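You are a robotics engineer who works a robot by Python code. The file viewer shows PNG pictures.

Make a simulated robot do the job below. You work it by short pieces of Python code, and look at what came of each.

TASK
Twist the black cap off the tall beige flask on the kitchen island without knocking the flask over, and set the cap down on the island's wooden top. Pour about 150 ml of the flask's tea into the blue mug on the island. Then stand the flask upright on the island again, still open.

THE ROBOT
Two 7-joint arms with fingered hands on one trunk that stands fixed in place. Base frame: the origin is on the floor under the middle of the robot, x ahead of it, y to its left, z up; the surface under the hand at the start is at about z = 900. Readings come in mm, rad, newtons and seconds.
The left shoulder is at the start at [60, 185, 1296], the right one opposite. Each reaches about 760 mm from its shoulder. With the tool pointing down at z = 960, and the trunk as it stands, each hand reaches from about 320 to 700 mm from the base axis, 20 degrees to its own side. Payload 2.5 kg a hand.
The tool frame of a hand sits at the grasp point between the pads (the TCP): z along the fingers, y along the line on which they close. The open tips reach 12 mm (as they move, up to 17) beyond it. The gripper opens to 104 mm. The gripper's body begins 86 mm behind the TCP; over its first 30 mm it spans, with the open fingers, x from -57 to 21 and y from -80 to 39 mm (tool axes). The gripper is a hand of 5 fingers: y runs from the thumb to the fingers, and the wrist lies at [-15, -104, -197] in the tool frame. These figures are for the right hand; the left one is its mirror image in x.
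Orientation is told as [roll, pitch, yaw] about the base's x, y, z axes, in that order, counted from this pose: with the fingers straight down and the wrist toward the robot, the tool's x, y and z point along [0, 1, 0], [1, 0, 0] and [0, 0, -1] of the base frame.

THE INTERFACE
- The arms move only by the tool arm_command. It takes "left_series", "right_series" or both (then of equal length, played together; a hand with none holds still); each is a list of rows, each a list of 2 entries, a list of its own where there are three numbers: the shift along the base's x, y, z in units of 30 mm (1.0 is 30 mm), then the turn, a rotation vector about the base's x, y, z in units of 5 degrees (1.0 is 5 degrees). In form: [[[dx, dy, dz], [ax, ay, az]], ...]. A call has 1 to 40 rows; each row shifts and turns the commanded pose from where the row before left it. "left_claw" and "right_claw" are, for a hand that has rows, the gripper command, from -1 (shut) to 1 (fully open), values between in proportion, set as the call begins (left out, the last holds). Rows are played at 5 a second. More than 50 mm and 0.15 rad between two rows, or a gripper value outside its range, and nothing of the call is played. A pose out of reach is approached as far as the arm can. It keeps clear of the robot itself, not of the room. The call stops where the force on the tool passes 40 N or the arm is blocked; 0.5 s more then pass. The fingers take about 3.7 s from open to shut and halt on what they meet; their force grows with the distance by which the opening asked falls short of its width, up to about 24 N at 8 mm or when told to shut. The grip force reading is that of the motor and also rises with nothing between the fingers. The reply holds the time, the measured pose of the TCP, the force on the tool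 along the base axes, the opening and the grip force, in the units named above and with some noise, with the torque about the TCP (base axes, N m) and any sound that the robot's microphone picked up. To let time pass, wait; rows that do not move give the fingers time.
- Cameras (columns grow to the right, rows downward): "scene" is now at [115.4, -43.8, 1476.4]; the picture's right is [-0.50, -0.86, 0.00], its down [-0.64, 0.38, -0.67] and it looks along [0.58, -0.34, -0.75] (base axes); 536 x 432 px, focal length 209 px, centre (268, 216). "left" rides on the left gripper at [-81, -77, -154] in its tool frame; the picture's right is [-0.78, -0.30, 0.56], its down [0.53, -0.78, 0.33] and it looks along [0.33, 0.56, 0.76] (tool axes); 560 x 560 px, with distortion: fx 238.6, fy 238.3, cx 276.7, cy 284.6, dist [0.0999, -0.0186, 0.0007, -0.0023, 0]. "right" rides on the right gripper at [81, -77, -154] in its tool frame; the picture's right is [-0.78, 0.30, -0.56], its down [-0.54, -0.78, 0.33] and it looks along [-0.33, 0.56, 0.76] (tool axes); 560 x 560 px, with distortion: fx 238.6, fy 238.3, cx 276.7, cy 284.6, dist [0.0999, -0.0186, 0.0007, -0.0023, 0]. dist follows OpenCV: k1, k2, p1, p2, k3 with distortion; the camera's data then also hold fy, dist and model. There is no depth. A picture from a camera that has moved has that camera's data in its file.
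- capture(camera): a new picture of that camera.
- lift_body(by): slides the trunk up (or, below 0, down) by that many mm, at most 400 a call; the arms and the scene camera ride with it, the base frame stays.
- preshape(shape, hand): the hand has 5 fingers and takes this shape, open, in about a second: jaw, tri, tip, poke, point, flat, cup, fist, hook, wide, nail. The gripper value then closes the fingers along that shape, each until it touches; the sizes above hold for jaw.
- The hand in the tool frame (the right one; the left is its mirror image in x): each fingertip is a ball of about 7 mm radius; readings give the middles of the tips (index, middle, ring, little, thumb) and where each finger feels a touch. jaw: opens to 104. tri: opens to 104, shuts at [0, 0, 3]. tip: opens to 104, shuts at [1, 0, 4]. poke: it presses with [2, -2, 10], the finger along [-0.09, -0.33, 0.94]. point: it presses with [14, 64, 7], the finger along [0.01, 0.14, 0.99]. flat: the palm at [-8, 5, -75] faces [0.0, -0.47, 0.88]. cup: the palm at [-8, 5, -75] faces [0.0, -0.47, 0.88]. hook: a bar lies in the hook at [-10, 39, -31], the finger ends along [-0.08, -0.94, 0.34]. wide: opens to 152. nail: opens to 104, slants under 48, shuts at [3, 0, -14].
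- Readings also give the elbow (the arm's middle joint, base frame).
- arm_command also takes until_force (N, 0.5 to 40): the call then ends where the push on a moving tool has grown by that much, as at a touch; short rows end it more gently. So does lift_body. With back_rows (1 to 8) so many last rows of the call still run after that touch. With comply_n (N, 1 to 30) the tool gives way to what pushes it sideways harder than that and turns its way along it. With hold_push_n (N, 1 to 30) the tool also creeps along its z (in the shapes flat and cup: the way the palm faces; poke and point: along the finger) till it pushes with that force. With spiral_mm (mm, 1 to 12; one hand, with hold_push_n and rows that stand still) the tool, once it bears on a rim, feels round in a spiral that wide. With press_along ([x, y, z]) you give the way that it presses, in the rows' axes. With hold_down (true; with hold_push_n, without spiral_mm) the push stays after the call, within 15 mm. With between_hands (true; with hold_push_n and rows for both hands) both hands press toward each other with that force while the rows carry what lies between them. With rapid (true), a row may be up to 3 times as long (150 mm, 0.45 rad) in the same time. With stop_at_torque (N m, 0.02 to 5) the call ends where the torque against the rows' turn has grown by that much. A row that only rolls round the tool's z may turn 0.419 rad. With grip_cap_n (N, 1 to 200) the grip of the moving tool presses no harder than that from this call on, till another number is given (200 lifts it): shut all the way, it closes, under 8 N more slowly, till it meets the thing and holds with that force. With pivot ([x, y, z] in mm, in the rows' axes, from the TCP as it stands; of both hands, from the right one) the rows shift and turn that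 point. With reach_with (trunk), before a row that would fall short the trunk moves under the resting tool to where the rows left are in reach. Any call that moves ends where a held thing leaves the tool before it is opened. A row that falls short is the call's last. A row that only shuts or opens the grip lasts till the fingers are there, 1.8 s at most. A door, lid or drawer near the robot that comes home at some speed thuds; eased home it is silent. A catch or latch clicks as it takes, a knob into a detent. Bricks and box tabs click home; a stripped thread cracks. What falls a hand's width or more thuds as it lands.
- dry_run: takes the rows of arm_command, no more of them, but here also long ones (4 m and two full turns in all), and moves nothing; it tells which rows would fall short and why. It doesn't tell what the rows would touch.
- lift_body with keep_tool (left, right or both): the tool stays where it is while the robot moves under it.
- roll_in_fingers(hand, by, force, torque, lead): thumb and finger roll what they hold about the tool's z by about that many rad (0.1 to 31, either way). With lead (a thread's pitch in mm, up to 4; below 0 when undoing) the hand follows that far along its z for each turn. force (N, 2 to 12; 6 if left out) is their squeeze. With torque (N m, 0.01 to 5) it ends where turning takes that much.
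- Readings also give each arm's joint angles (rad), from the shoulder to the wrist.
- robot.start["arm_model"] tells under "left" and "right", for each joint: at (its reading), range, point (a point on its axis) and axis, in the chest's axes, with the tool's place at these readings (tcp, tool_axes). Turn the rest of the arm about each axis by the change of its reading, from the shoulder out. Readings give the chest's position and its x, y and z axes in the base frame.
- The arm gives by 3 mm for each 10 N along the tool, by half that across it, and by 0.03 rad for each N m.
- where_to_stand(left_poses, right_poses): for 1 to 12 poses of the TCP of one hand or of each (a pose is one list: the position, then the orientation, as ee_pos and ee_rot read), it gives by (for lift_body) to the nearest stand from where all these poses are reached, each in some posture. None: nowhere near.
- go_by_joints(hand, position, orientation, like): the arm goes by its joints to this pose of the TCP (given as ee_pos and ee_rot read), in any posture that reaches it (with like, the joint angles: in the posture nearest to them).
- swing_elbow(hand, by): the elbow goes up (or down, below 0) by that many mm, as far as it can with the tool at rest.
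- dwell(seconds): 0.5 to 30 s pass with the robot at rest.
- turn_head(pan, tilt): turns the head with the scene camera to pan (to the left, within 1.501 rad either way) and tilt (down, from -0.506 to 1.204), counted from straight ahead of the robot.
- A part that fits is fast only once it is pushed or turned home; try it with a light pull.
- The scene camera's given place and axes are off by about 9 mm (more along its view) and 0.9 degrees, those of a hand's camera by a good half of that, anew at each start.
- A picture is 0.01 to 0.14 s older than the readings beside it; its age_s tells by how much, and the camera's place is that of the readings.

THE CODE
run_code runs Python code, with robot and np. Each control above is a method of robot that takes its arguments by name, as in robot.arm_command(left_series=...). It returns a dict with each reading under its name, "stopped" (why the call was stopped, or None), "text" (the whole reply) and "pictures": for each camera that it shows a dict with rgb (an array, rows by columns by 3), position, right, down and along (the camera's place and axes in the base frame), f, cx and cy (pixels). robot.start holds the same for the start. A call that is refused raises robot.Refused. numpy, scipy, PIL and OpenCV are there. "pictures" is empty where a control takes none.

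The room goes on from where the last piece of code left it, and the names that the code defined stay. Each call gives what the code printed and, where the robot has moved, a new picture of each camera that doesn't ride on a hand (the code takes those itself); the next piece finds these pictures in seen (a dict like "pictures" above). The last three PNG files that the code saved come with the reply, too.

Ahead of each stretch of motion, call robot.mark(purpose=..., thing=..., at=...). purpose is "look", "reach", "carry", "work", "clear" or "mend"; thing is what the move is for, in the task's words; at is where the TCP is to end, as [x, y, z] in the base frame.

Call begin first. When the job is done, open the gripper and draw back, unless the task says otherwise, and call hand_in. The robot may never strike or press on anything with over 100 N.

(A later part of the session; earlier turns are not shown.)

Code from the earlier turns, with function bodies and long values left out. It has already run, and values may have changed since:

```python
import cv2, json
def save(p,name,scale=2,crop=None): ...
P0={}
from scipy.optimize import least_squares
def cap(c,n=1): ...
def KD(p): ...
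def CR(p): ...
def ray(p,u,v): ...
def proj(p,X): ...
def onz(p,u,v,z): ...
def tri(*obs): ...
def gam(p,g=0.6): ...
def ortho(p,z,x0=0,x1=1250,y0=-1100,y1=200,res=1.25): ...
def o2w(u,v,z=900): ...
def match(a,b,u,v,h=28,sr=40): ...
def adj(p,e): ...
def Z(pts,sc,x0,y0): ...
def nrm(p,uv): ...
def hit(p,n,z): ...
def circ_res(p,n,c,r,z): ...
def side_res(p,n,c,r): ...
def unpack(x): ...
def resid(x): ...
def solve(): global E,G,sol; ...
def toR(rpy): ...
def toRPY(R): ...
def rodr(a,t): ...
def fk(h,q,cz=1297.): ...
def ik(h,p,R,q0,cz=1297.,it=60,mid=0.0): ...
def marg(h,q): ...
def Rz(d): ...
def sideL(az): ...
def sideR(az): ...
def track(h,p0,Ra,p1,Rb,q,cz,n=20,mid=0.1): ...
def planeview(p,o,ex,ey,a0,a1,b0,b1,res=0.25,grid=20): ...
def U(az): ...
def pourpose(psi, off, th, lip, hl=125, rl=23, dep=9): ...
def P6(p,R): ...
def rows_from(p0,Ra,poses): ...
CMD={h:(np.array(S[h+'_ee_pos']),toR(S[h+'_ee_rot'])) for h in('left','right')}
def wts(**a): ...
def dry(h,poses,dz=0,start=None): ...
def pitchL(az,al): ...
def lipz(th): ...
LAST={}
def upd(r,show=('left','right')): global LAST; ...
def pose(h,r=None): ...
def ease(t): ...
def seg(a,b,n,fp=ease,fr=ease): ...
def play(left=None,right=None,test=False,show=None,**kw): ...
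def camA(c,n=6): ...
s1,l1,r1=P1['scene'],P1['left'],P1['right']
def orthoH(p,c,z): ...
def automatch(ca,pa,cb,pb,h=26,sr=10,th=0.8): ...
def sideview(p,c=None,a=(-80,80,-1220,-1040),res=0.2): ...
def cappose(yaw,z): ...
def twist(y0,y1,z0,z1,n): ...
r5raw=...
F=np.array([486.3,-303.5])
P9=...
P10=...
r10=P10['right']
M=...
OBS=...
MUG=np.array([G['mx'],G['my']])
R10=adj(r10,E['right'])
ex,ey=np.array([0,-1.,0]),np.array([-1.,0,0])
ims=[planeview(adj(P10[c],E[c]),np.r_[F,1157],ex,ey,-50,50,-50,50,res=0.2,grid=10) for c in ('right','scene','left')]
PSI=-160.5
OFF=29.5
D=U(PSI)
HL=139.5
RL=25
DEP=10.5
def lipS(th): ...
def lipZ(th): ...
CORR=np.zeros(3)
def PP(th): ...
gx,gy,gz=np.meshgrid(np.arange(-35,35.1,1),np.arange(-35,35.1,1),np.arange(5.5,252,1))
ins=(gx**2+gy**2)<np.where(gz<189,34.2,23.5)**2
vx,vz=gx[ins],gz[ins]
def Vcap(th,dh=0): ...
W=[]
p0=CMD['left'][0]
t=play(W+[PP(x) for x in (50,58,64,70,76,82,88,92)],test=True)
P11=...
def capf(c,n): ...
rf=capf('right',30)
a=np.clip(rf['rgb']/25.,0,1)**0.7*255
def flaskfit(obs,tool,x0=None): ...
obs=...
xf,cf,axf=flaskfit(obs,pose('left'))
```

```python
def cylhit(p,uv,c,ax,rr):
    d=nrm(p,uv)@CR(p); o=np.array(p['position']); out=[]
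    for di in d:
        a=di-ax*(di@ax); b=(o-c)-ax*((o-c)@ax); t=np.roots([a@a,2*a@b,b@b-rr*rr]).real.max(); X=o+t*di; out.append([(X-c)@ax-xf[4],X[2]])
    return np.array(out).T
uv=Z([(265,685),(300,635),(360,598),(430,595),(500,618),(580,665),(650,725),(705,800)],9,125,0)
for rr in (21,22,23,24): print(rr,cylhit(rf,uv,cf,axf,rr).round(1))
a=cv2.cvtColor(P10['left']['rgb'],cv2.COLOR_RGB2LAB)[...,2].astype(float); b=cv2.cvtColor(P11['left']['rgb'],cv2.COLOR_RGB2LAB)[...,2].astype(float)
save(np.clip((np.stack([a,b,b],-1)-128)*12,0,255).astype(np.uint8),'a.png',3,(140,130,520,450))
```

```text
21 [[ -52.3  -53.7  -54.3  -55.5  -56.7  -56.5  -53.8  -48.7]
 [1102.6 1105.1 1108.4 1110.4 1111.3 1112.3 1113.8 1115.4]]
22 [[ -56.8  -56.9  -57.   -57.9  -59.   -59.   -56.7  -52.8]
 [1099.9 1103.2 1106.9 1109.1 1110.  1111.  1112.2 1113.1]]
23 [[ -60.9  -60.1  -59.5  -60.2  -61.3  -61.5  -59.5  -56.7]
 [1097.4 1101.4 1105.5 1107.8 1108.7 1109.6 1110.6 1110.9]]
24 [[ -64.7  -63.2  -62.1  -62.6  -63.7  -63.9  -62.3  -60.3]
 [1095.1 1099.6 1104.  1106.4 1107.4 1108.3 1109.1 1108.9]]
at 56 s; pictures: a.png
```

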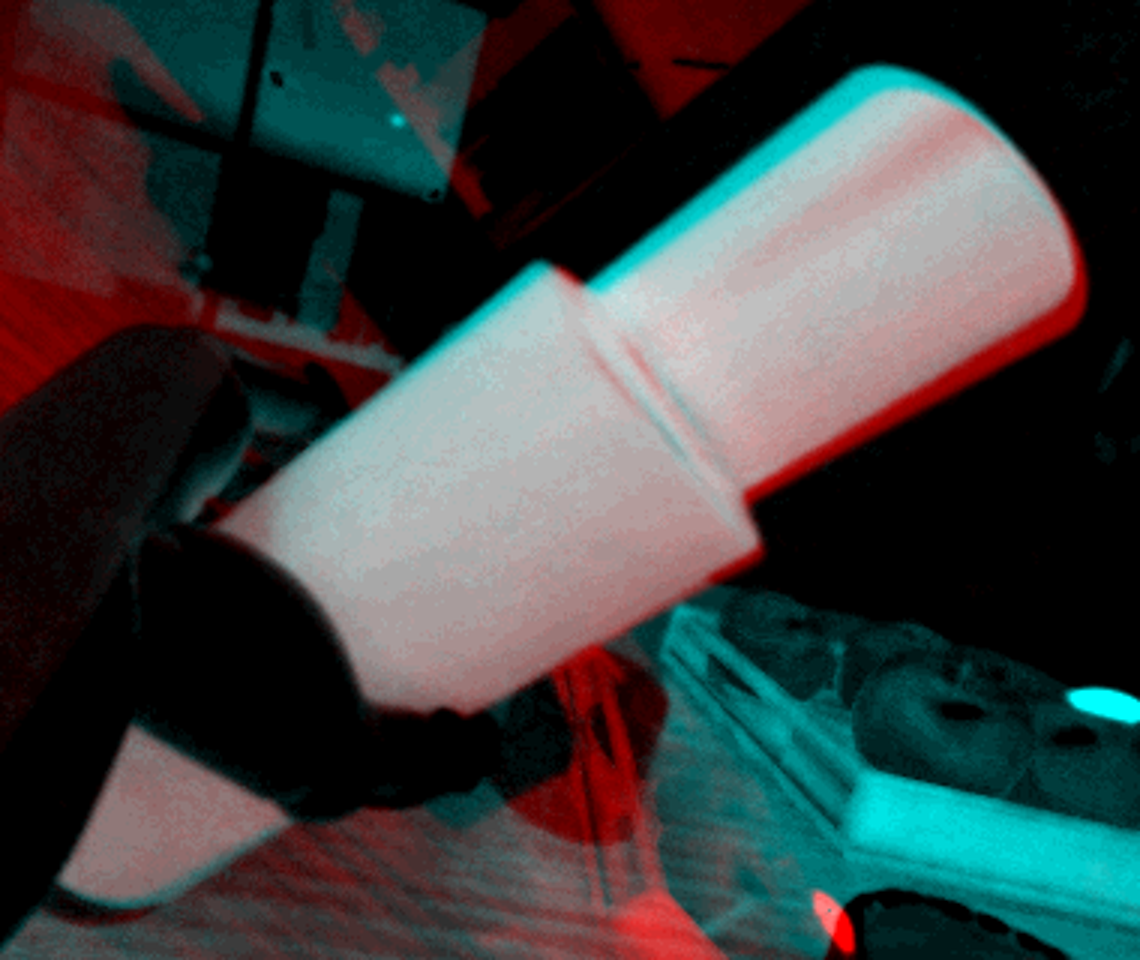

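```python
XF=xf.copy(); XF[4]=141.5
def fgeom(pt,Rt,x=None):
    x=XF if x is None else x
    ax=np.array([-1,np.tan(np.radians(x[2])),np.tan(np.radians(x[3]))]); ax=Rt@(ax/np.linalg.norm(ax)); c=pt+Rt@np.array([0,x[0],x[1]])
    dn=np.array([0,0,-1.]); dn-=ax*(dn@ax); dn/=np.linalg.norm(dn)
    return dict(c=c,ax=ax,dn=dn,lip=c+ax*x[4]+dn*RL,tilt=np.degrees(np.arccos(ax[2])),low=c+ax*(x[4]-253)+dn*38.2)
def lipZ(th):
    t=np.radians(th); return max(1017-max(0,th-72)*0.5,922+253*np.cos(t)+13.2*np.sin(t))
def PT(th):
    a=th
    for _ in range(4):
        R=pourpose(PSI,OFF,a,np.zeros(3))[1]; g=fgeom(np.zeros(3),R); a+=th-g['tilt']
    return np.r_[MUG,lipZ(th)]-D*lipS(th)-g['lip']+[0,-0.5,2],R
def overlay(p):
    g=fgeom(*pose('left')); im=cv2.resize(gam(p),None,fx=4,fy=4,interpolation=cv2.INTER_CUBIC); e2=np.cross(g['ax'],g['dn']); an=np.radians(np.arange(0,360,10))
    for h,rr in((XF[4]-1.5,26.9),(XF[4]-62,38.2)):
        for u,v in proj(p,g['c']+g['ax']*h+rr*(np.outer(np.cos(an),g['dn'])+np.outer(np.sin(an),e2))): cv2.circle(im,(int(u*4+2),int(v*4+2)),1,(255,0,0),-1)
    return im
W=[]; off=CMD['left'][0]-PT(37.2)[0]
for i in range(1,15):
    p,R=PT(37.2+(69-37.2)*ease(i/14)); W.append((p+off*(1-ease(min(i/6,1))),R))
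t=play(W+[PT(x) for x in (74,78,82,86,89)],test=True); print(t)
if 'fall short' not in t:
    robot.mark(purpose='work',thing='pour tea into the blue mug',at=PT(82)[0].tolist())
    play(W+[W[-1]]*8); TH=69
    P12={c:capf(c,12) for c in('left','right')}; S12=LAST; print(fgeom(*pose('left')))
    save(overlay(P12['right']),'r.png',1.3,(100,400,1000,1300)); save(overlay(P12['left']),'l.png',0.7,(800,500,2240,2000))
    save((np.clip(P12['right']['rgb']/70.,0,1)**0.6*255).astype(np.uint8),'a.png',9,(80,170,180,270))
```

```text
every row is in reach
left fingertips at the last pose, as now bent (base frame): [[462.0, -350.0, 1056.0], [478.0, -344.0, 1057.0], [493.0, -336.0, 1061.0], [504.0, -321.0, 1069.0], [456.0, -311.0, 991.0]]
t 60.5 stopped None chest [0.9, 0.4, 1186.0]
   left_ee_pos [459.2, -328.8, 992.4]
   left_ee_rot [-0.594, -0.974, -0.719]
   left_force [0.3, -0.4, -5.4]
   left_mean force [0.08, 0.17, -5.56]
   left_torque [-0.11, 0.1, 0.0]
   left_gripper_width 57.4
   left_grasp_force 24.2
   left_fingertips [[-5.3, 37.3, 4.3], [11.0, 36.6, 3.8], [27.8, 39.4, 0.1], [42.4, 42.2, -12.9], [0.4, -38.9, 3.1]]
   left_touch [[-6.1, 32.9, 1.2], [11.0, 33.0, 2.5], [28.5, 33.8, -1.0], [42.3, 35.9, -12.1], [0.3, -34.8, -0.8]]
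   left_joint angles [0.962, -0.197, -1.403, 0.944, -2.421, -0.262, -2.618]
   left_elbow [273.9, 114.1, 1038.9]
   left joints allow a turn about the tool's z of [0.524, -0.175]
left err [-0.7  0.4 -2.2] [-0.13  0.02  0.15]
{'c': array([ 457.528, -319.177,  997.395]), 'ax': array([-0.887, -0.29 ,  0.359]), 'dn': array([-0.342, -0.112, -0.933]), 'lip': array([ 323.47 , -362.975, 1024.919]), 'tilt': np.float64(68.93761584680077), 'low': array([ 543.384, -291.126,  921.676])}
at 61 s; pictures: scene, r.png, l.png, a.png
```

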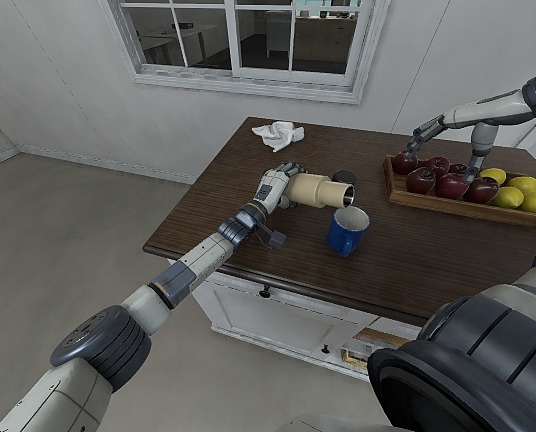

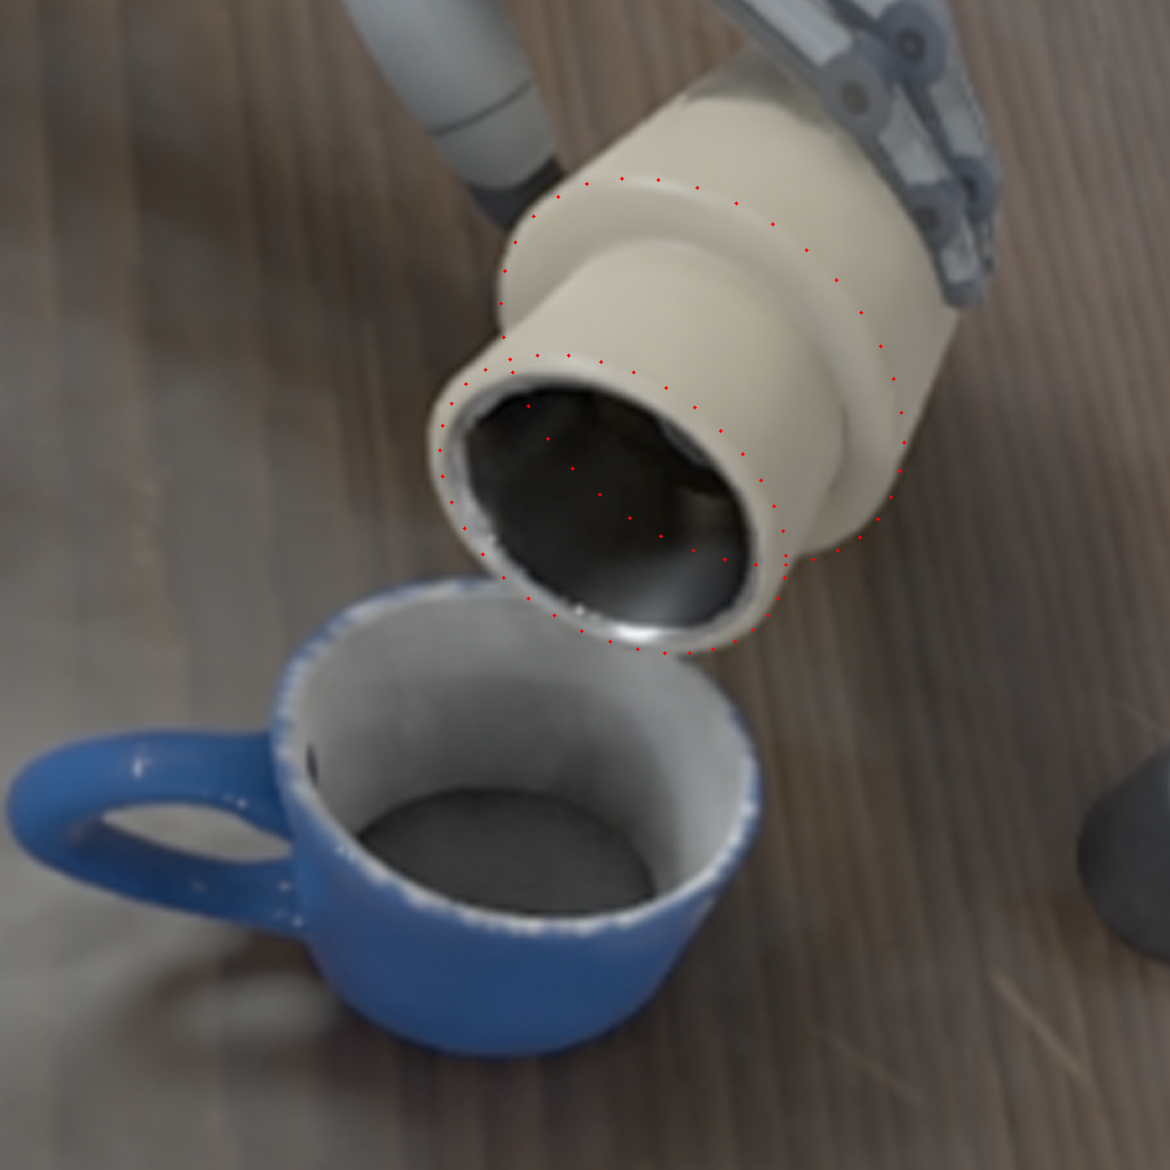

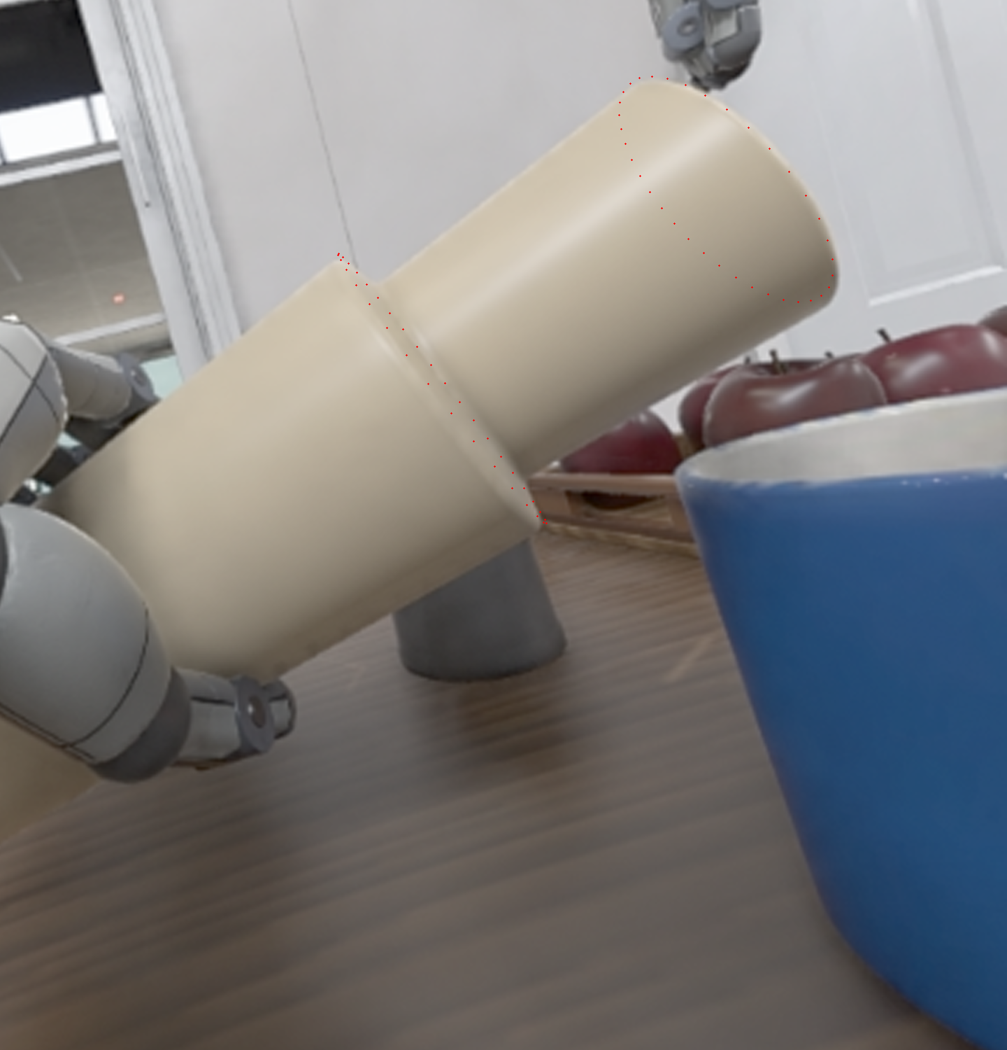

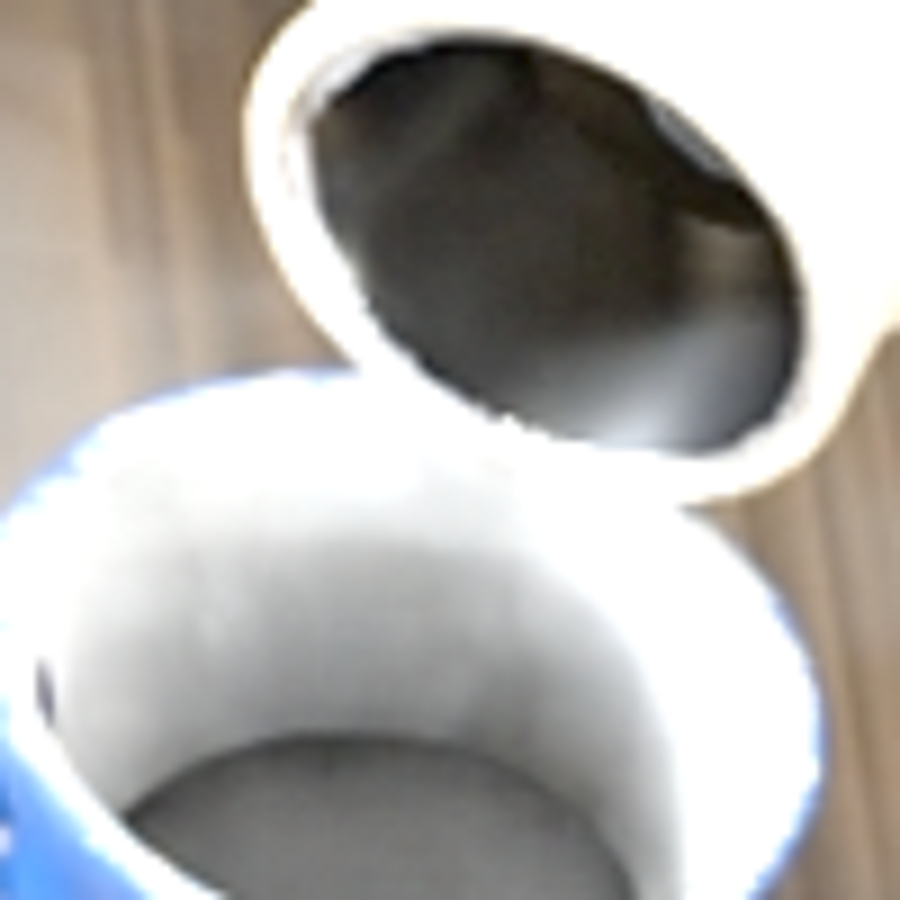

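```python
def Zo(pts,sc,x0,y0): return np.array([[(x0+u/sc)/4-0.5,(y0+v/sc)/4-0.5] for u,v in pts])
obs=[(P12['right'],'mouth',Zo([(436,405),(429,450),(447,520),(495,578),(680,655),(740,640),(778,600)],1.3,100,400)),
(P12['right'],'inner',Zo([(466,445),(500,405),(560,386),(640,405),(715,465),(749,545),(735,605),(680,626),(600,612),(520,562),(480,510)],1.3,100,400)),
(P12['right'],'body',Zo([(590,160),(670,103),(915,430),(945,345)],1.3,100,400)),
(P12['left'],'mouth',Zo([(650,80),(730,113),(795,182),(838,265)],.7,800,500)),
(P12['left'],'neck',Zo([(400,275),(500,195),(600,115),(560,456),(680,388),(800,319)],.7,800,500)),
(P12['left'],'body',Zo([(170,394),(250,328),(320,272),(320,656),(420,598),(510,546)],.7,800,500))]
xf,cf,axf=flaskfit(obs,pose('left'))
print(cylhit(P12['right'],Z([(540,90),(600,150),(680,205),(750,230)],9,80,170),cf,axf,23).round(1))
for rr in (23,28,33): print(cylhit(P12['right'],Z([(650,110),(680,150),(725,175)],9,80,170),cf,axf,rr).round(1))
print([(d,Vcap(69.5,-d)) for d in (15,20,25,30,35)])
```

```text
fit [ -0.741 -12.23    1.317  -2.168 140.891  27.331  22.025 242.   ] rms 0.9073480771910243 tilt 69.46103415099371 az -161.71122717810795 lip [ 323.488 -362.009 1023.503]
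[[ -58.9  -61.2  -61.7  -61.8]
 [1010.9 1005.6 1003.7 1005.3]]
[[-77.4 -73.9 -73.8]
 [999.4 999.6 999.6]]
[[-86.1 -82.5 -82.7]
 [991.8 992.  991.7]]
[[-94.8 -91.1 -91.5]
 [984.1 984.4 983.9]]
[(15, np.float64(505.8238591644079)), (20, np.float64(460.88501111771313)), (25, np.float64(413.23376983534587)), (30, np.float64(362.42255043015234)), (35, np.float64(310.1099405023195))]
at 61 s; pictures: none, as the robot has not moved
```

```python
XF=xf.copy()
def tilt(th,n,hold=0,show=()):
    global TH
    th0=fgeom(*CMD['left'])['tilt']; off=CMD['left'][0]-PT(th0)[0]; W=[]
    for i in range(1,n+1):
        p,R=PT(th0+(th-th0)*ease(i/n)); W.append((p+off*(1-ease(i/n)),R))
    r=play(W+[W[-1]]*hold,show=show); TH=th; g=fgeom(*pose('left'))
    print('t',r['t'],r['stopped'],'tilt',round(g['tilt'],2),'lip',g['lip'].round(1),'mean F',r.get('left_mean force'),'T',r['left_torque'],[l for l in r['text'].split('\n') if 'sound' in l or 'heard' in l])
    return r
def look(n=6):
    global PR,PL
    PR=capf('right',n); PL=capf('left',2)
    save(np.hstack([gam(PR)[160:310,60:200],(np.clip(PR['rgb']/70.,0,1)**0.6*255).astype(np.uint8)[160:310,60:200]]),'a.png',6); save(overlay(PL),'l.png',0.7,(800,500,2240,2000))
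tilt(79,8,6); look()
```

```text
left err [-1.6  0.8 -1.4] [-0.03 -0.21 -0.16]
t 63.4 None tilt 79.19 lip [ 322.4 -361.9 1013.6] mean F [-0.28, 0.1, -5.81] T [-0.11, 0.05, 0.02] []
at 63 s; pictures: scene, a.png, l.png
```

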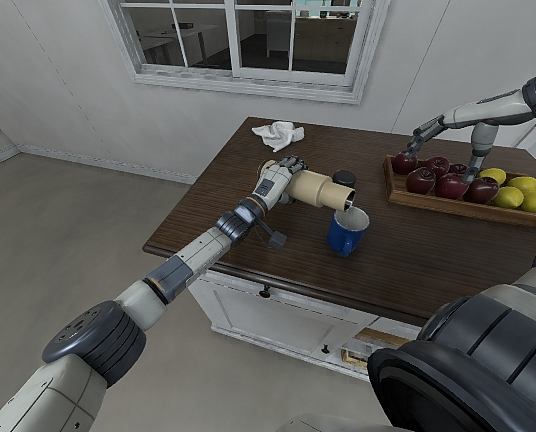

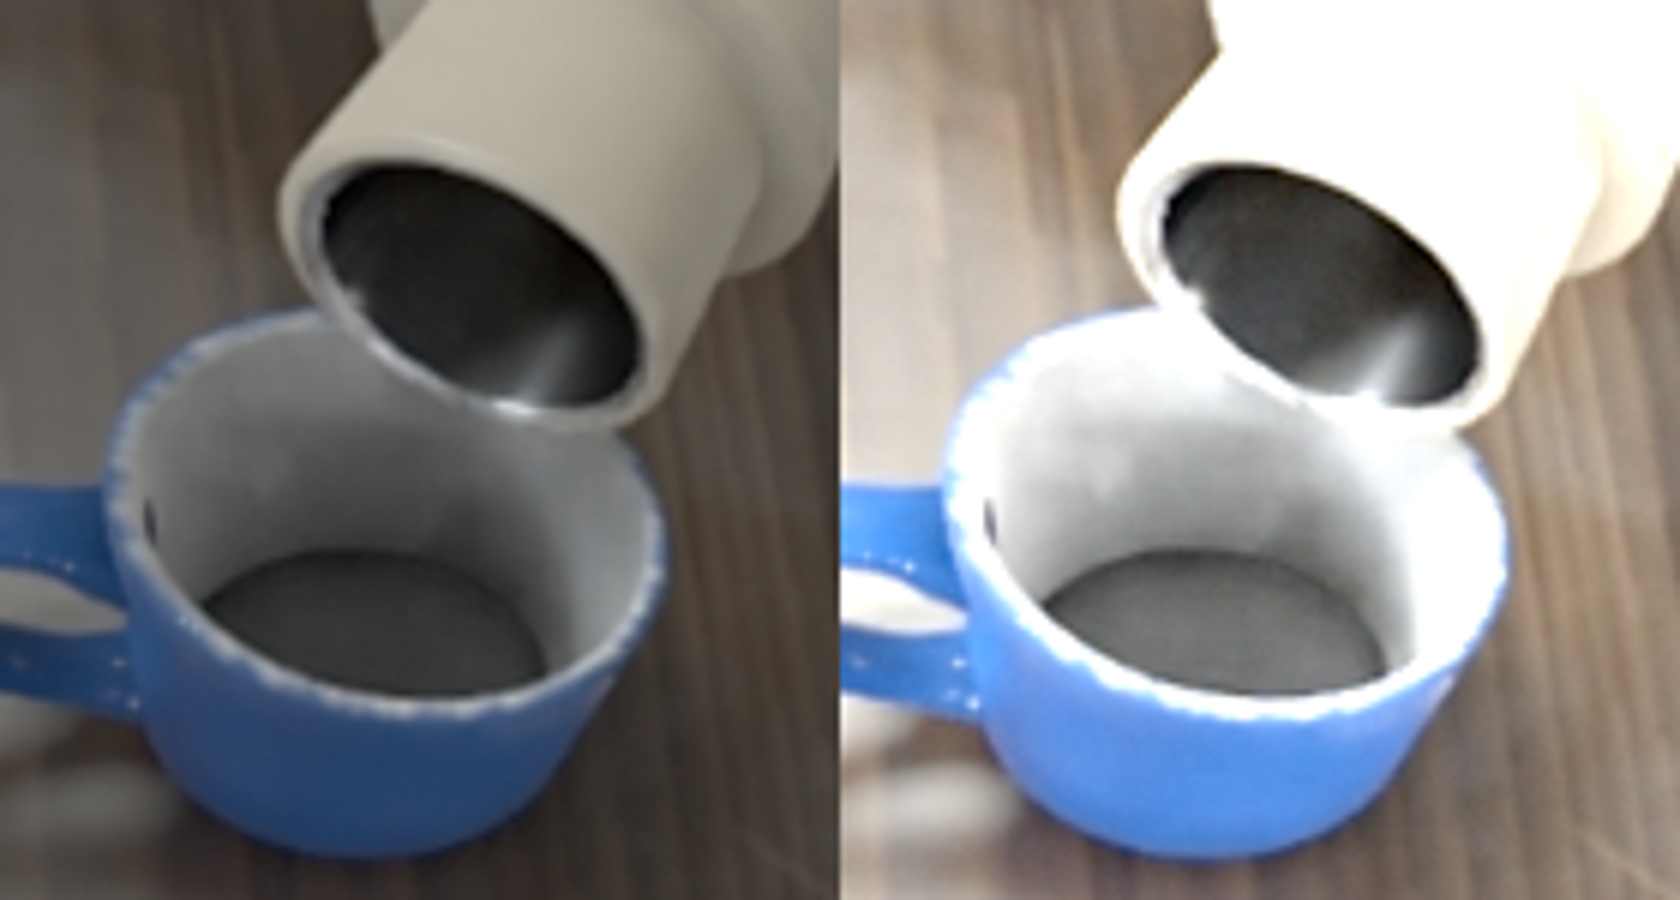

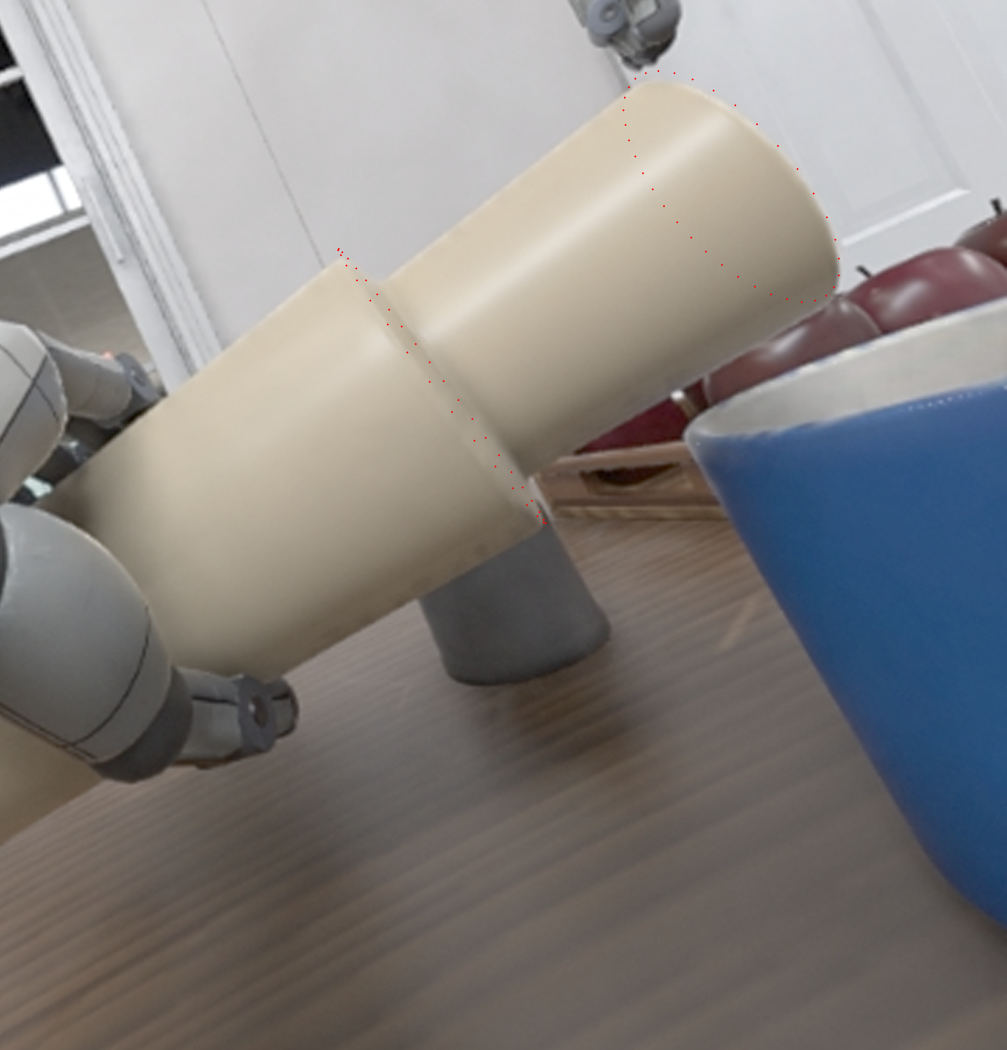

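```python
EMPTY=PR
tilt(83,6,5); look(3)
```

```text
left err [ 0.2  1.8 -2.9] [-0.11  0.06 -0.23]
t 65.7 None tilt 82.91 lip [ 324.1 -360.7 1010.8] mean F [-0.03, -0.05, -5.51] T [-0.09, 0.05, -0.01] []
at 66 s; pictures: scene, a.png, l.png
```

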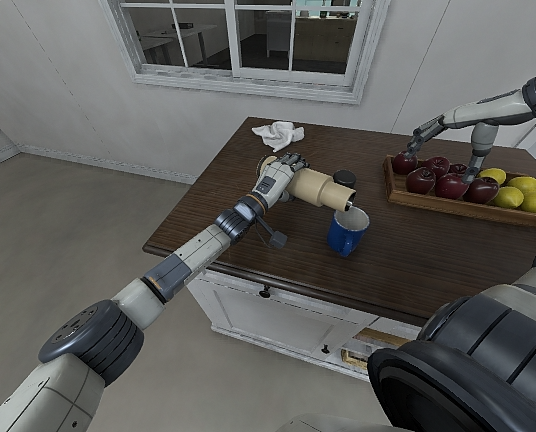

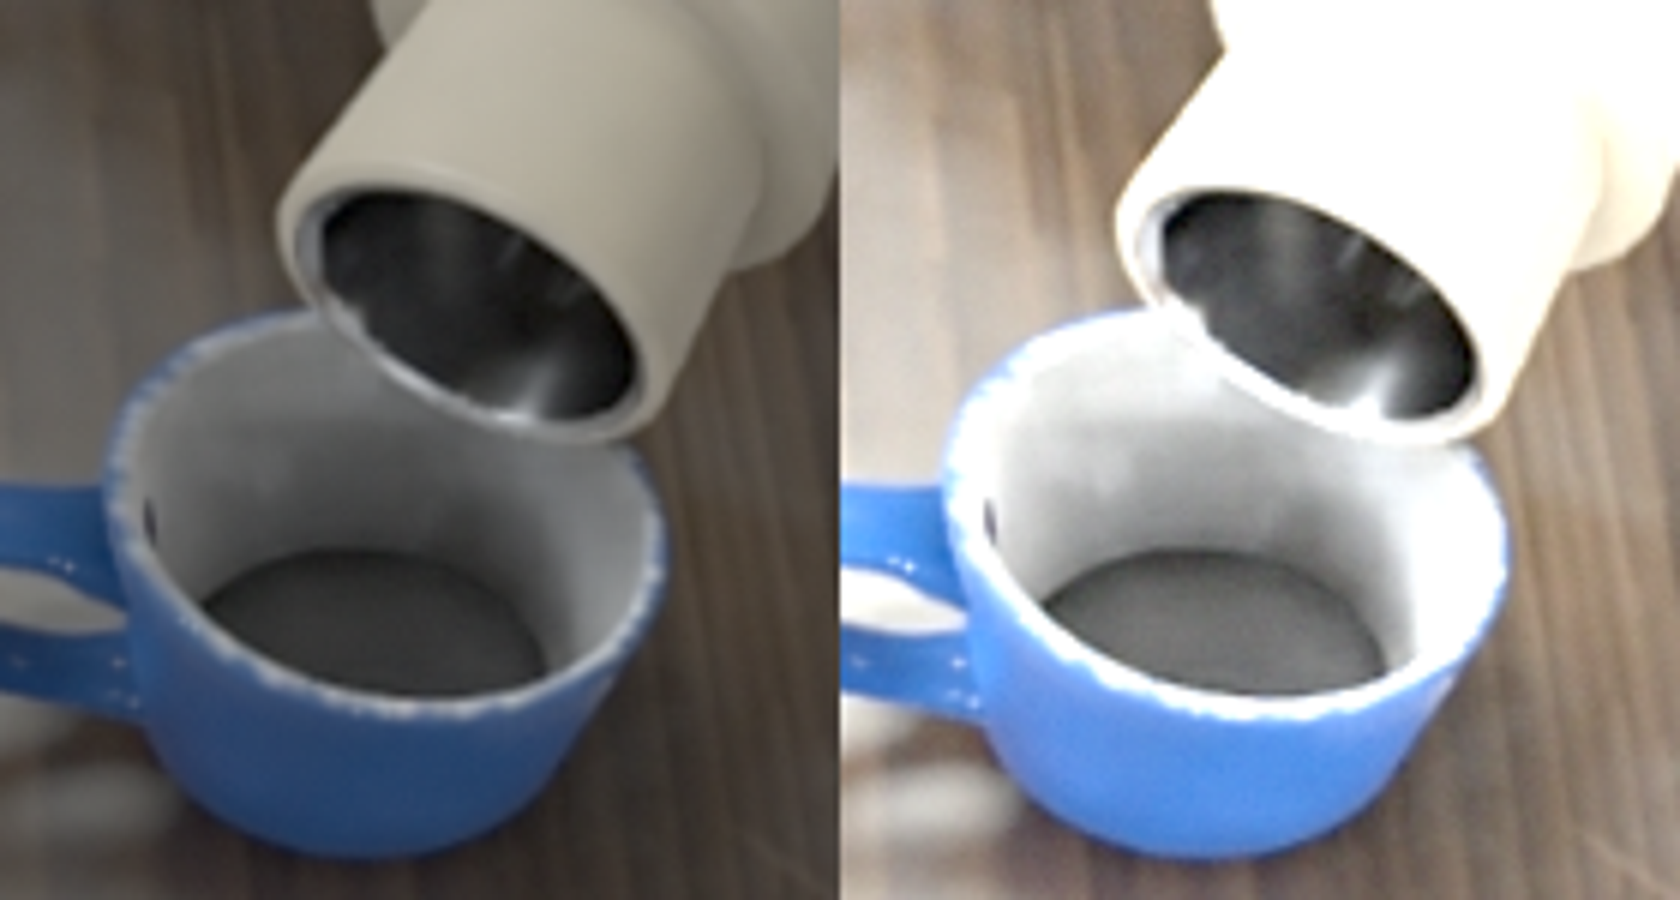

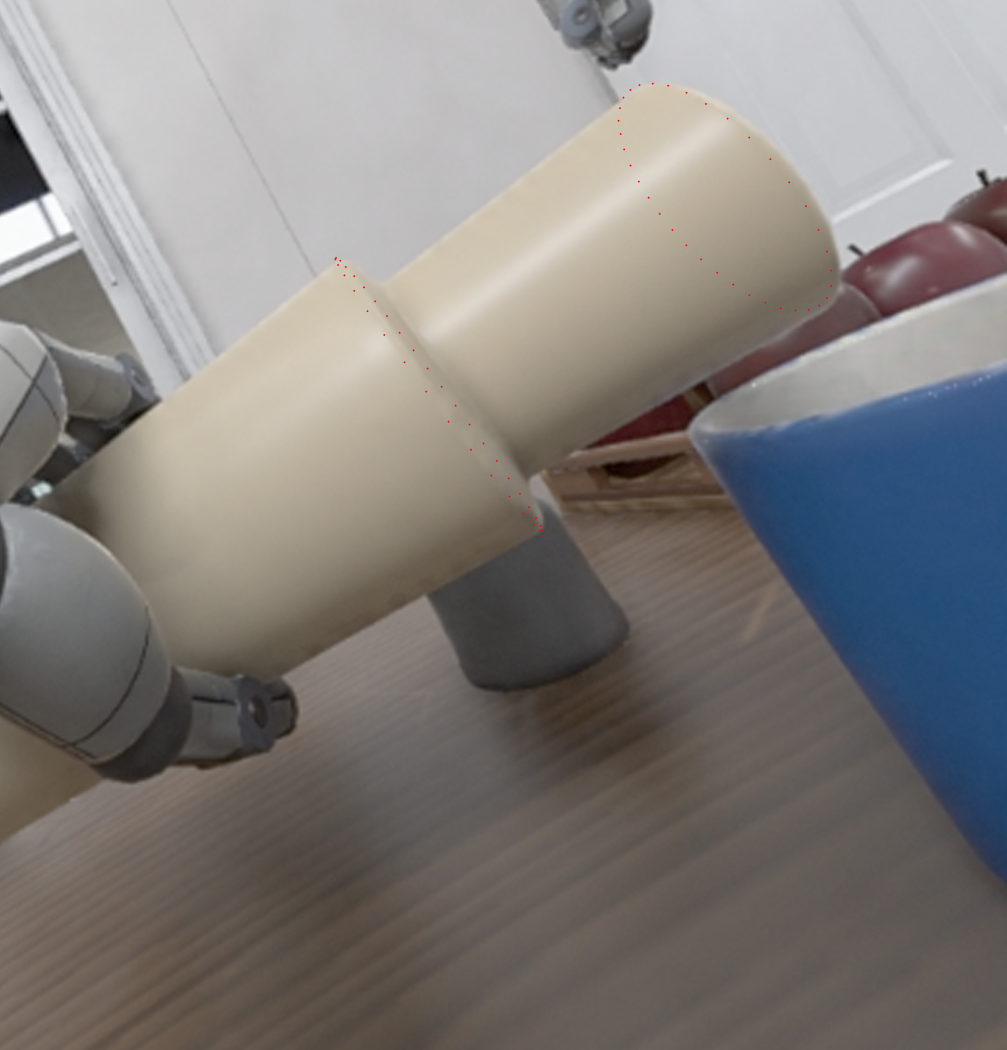

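```python
def lipZ(th):
    t=np.radians(th); return max(max(1012,1017-max(0,th-72)*0.5),922+253*np.cos(t)+13.2*np.sin(t))
tilt(85.5,4,5); look(3)
```

```text
left err [-0.3  2.  -2. ] [ 0.13 -0.22 -0.13]
t 67.6 None tilt 85.75 lip [ 323.7 -360.9 1011.4] mean F [0.08, 0.2, -5.25] T [-0.06, 0.01, -0.02] []
at 68 s; pictures: scene, a.png, l.png
```

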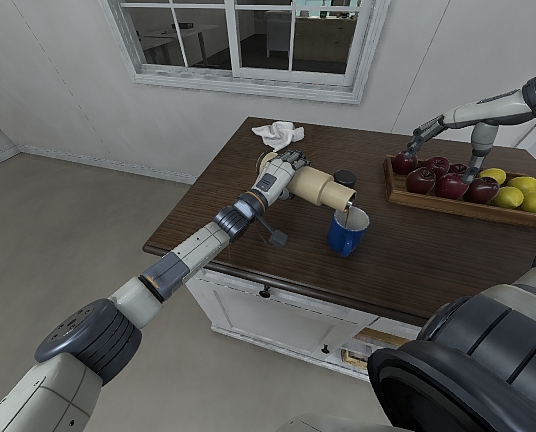

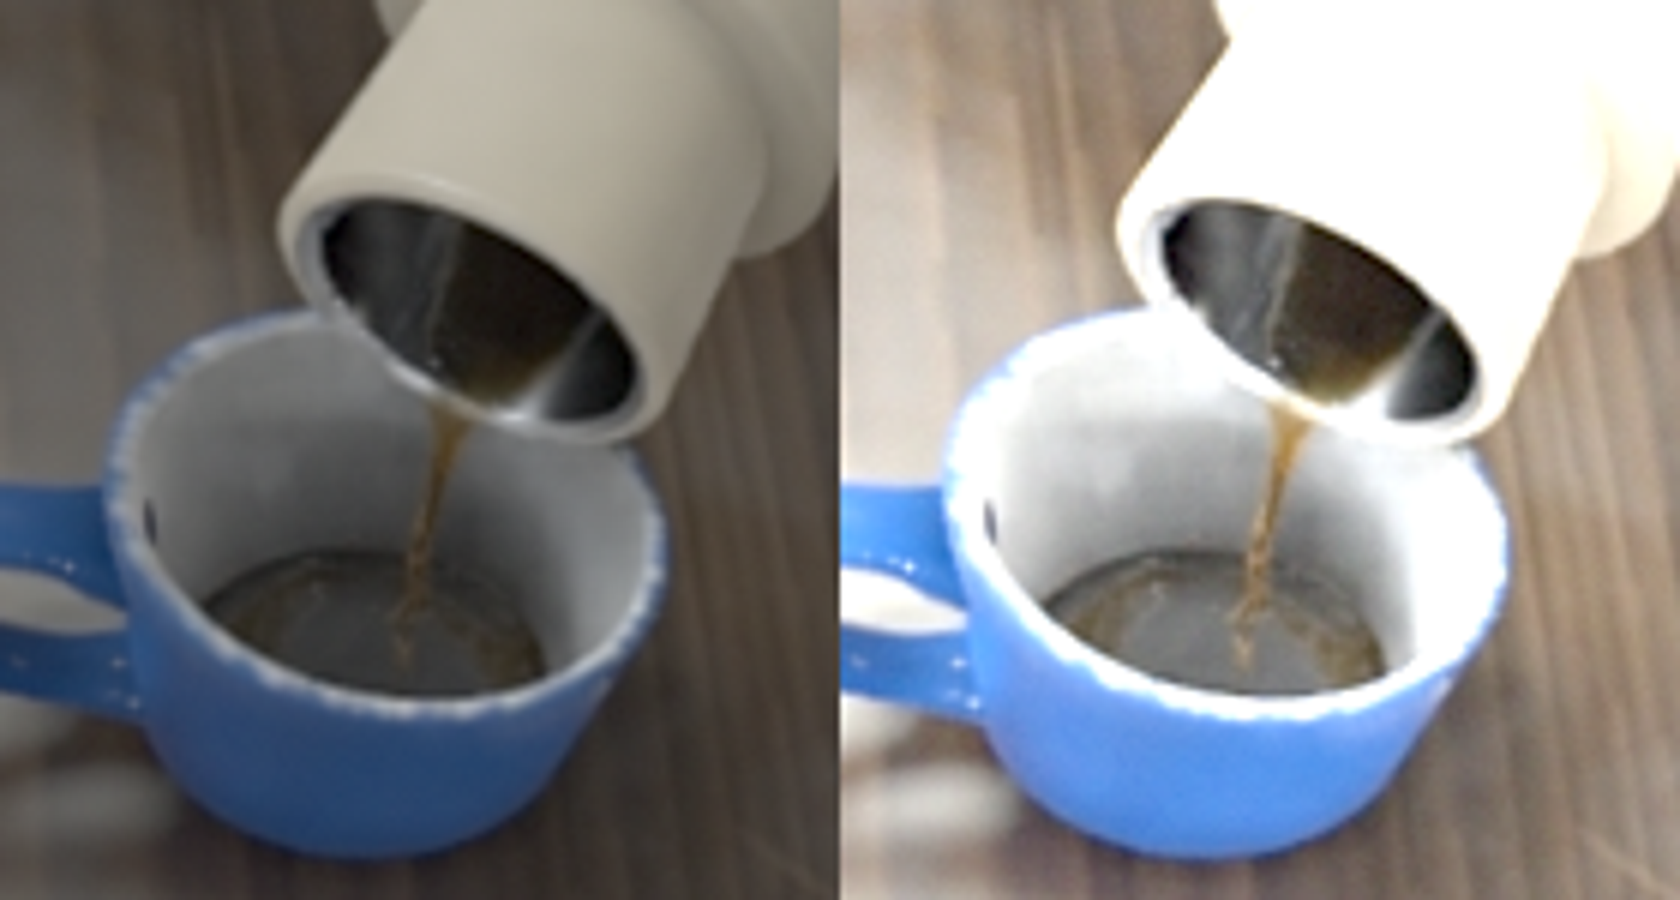

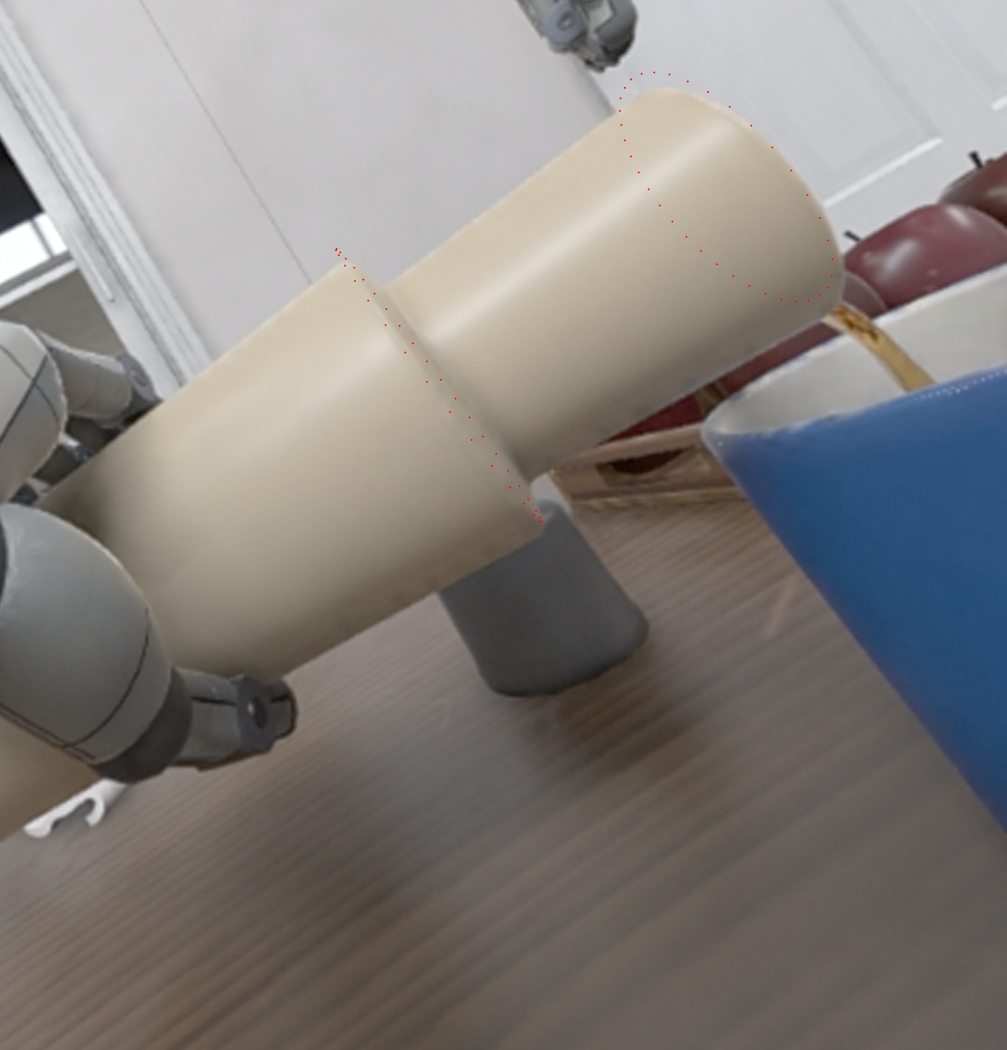

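```python
ZF=G['zt']+G['flz']
def rin(z): return 33.5+(35.9-33.5)*(z-ZF)/(G['mz']-ZF)
def vol(z): return np.pi*(z-ZF)*(33.5**2+33.5*rin(z)+rin(z)**2)/3000
zs=np.arange(995,895,-0.25); ph=np.radians(np.arange(110,-50,-0.5))
Wall=np.stack([MUG[0]+np.outer(rin(zs),np.cos(ph)),MUG[1]+np.outer(rin(zs),np.sin(ph)),np.outer(zs,np.ones(len(ph)))],-1)
UVW=proj(R10,Wall.reshape(-1,3)).reshape(len(zs),len(ph),2).astype(np.float32)
def unwrap(p): return cv2.remap(p['rgb'].astype(np.float32),UVW[...,0],UVW[...,1],cv2.INTER_CUBIC).clip(0,255)
def showwall(ps,name='w.png'):
    ims=[]
    for p in ps:
        im=cv2.resize((255*np.clip(unwrap(p)/130,0,1)**0.6).astype(np.uint8),None,fx=2,fy=2)
        for z in range(900,995,10):
            y=int((995-z)*8)
            for x in range(0,640,40): cv2.line(im,(x,y),(x+6,y),(255,0,0),1)
            cv2.putText(im,'%d %dml'%(z,vol(z)),(0,y-3),0,.45,(0,255,255))
        ims.append(im)
    save(np.hstack(ims),name,1)
def look(n=1):
    global PR,PL
    PR=capf('right',n); PL=capf('left',1)
    save(np.hstack([gam(PR)[160:310,60:200],gam(PL)[170:320,420:560]]),'a.png',6)
pa=capf('right',1)
tilt(87.5,4,5); look(); showwall([pa,PR])
```

```text
left err [-0.3  0.5 -2.1] [ 0.08 -0.25  0.03]
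t 72.7 None tilt 87.76 lip [ 323.8 -362.7 1011.3] mean F [0.25, 0.14, -5.39] T [-0.05, -0.01, -0.01] []
at 73 s; pictures: scene, a.png, w.png
```

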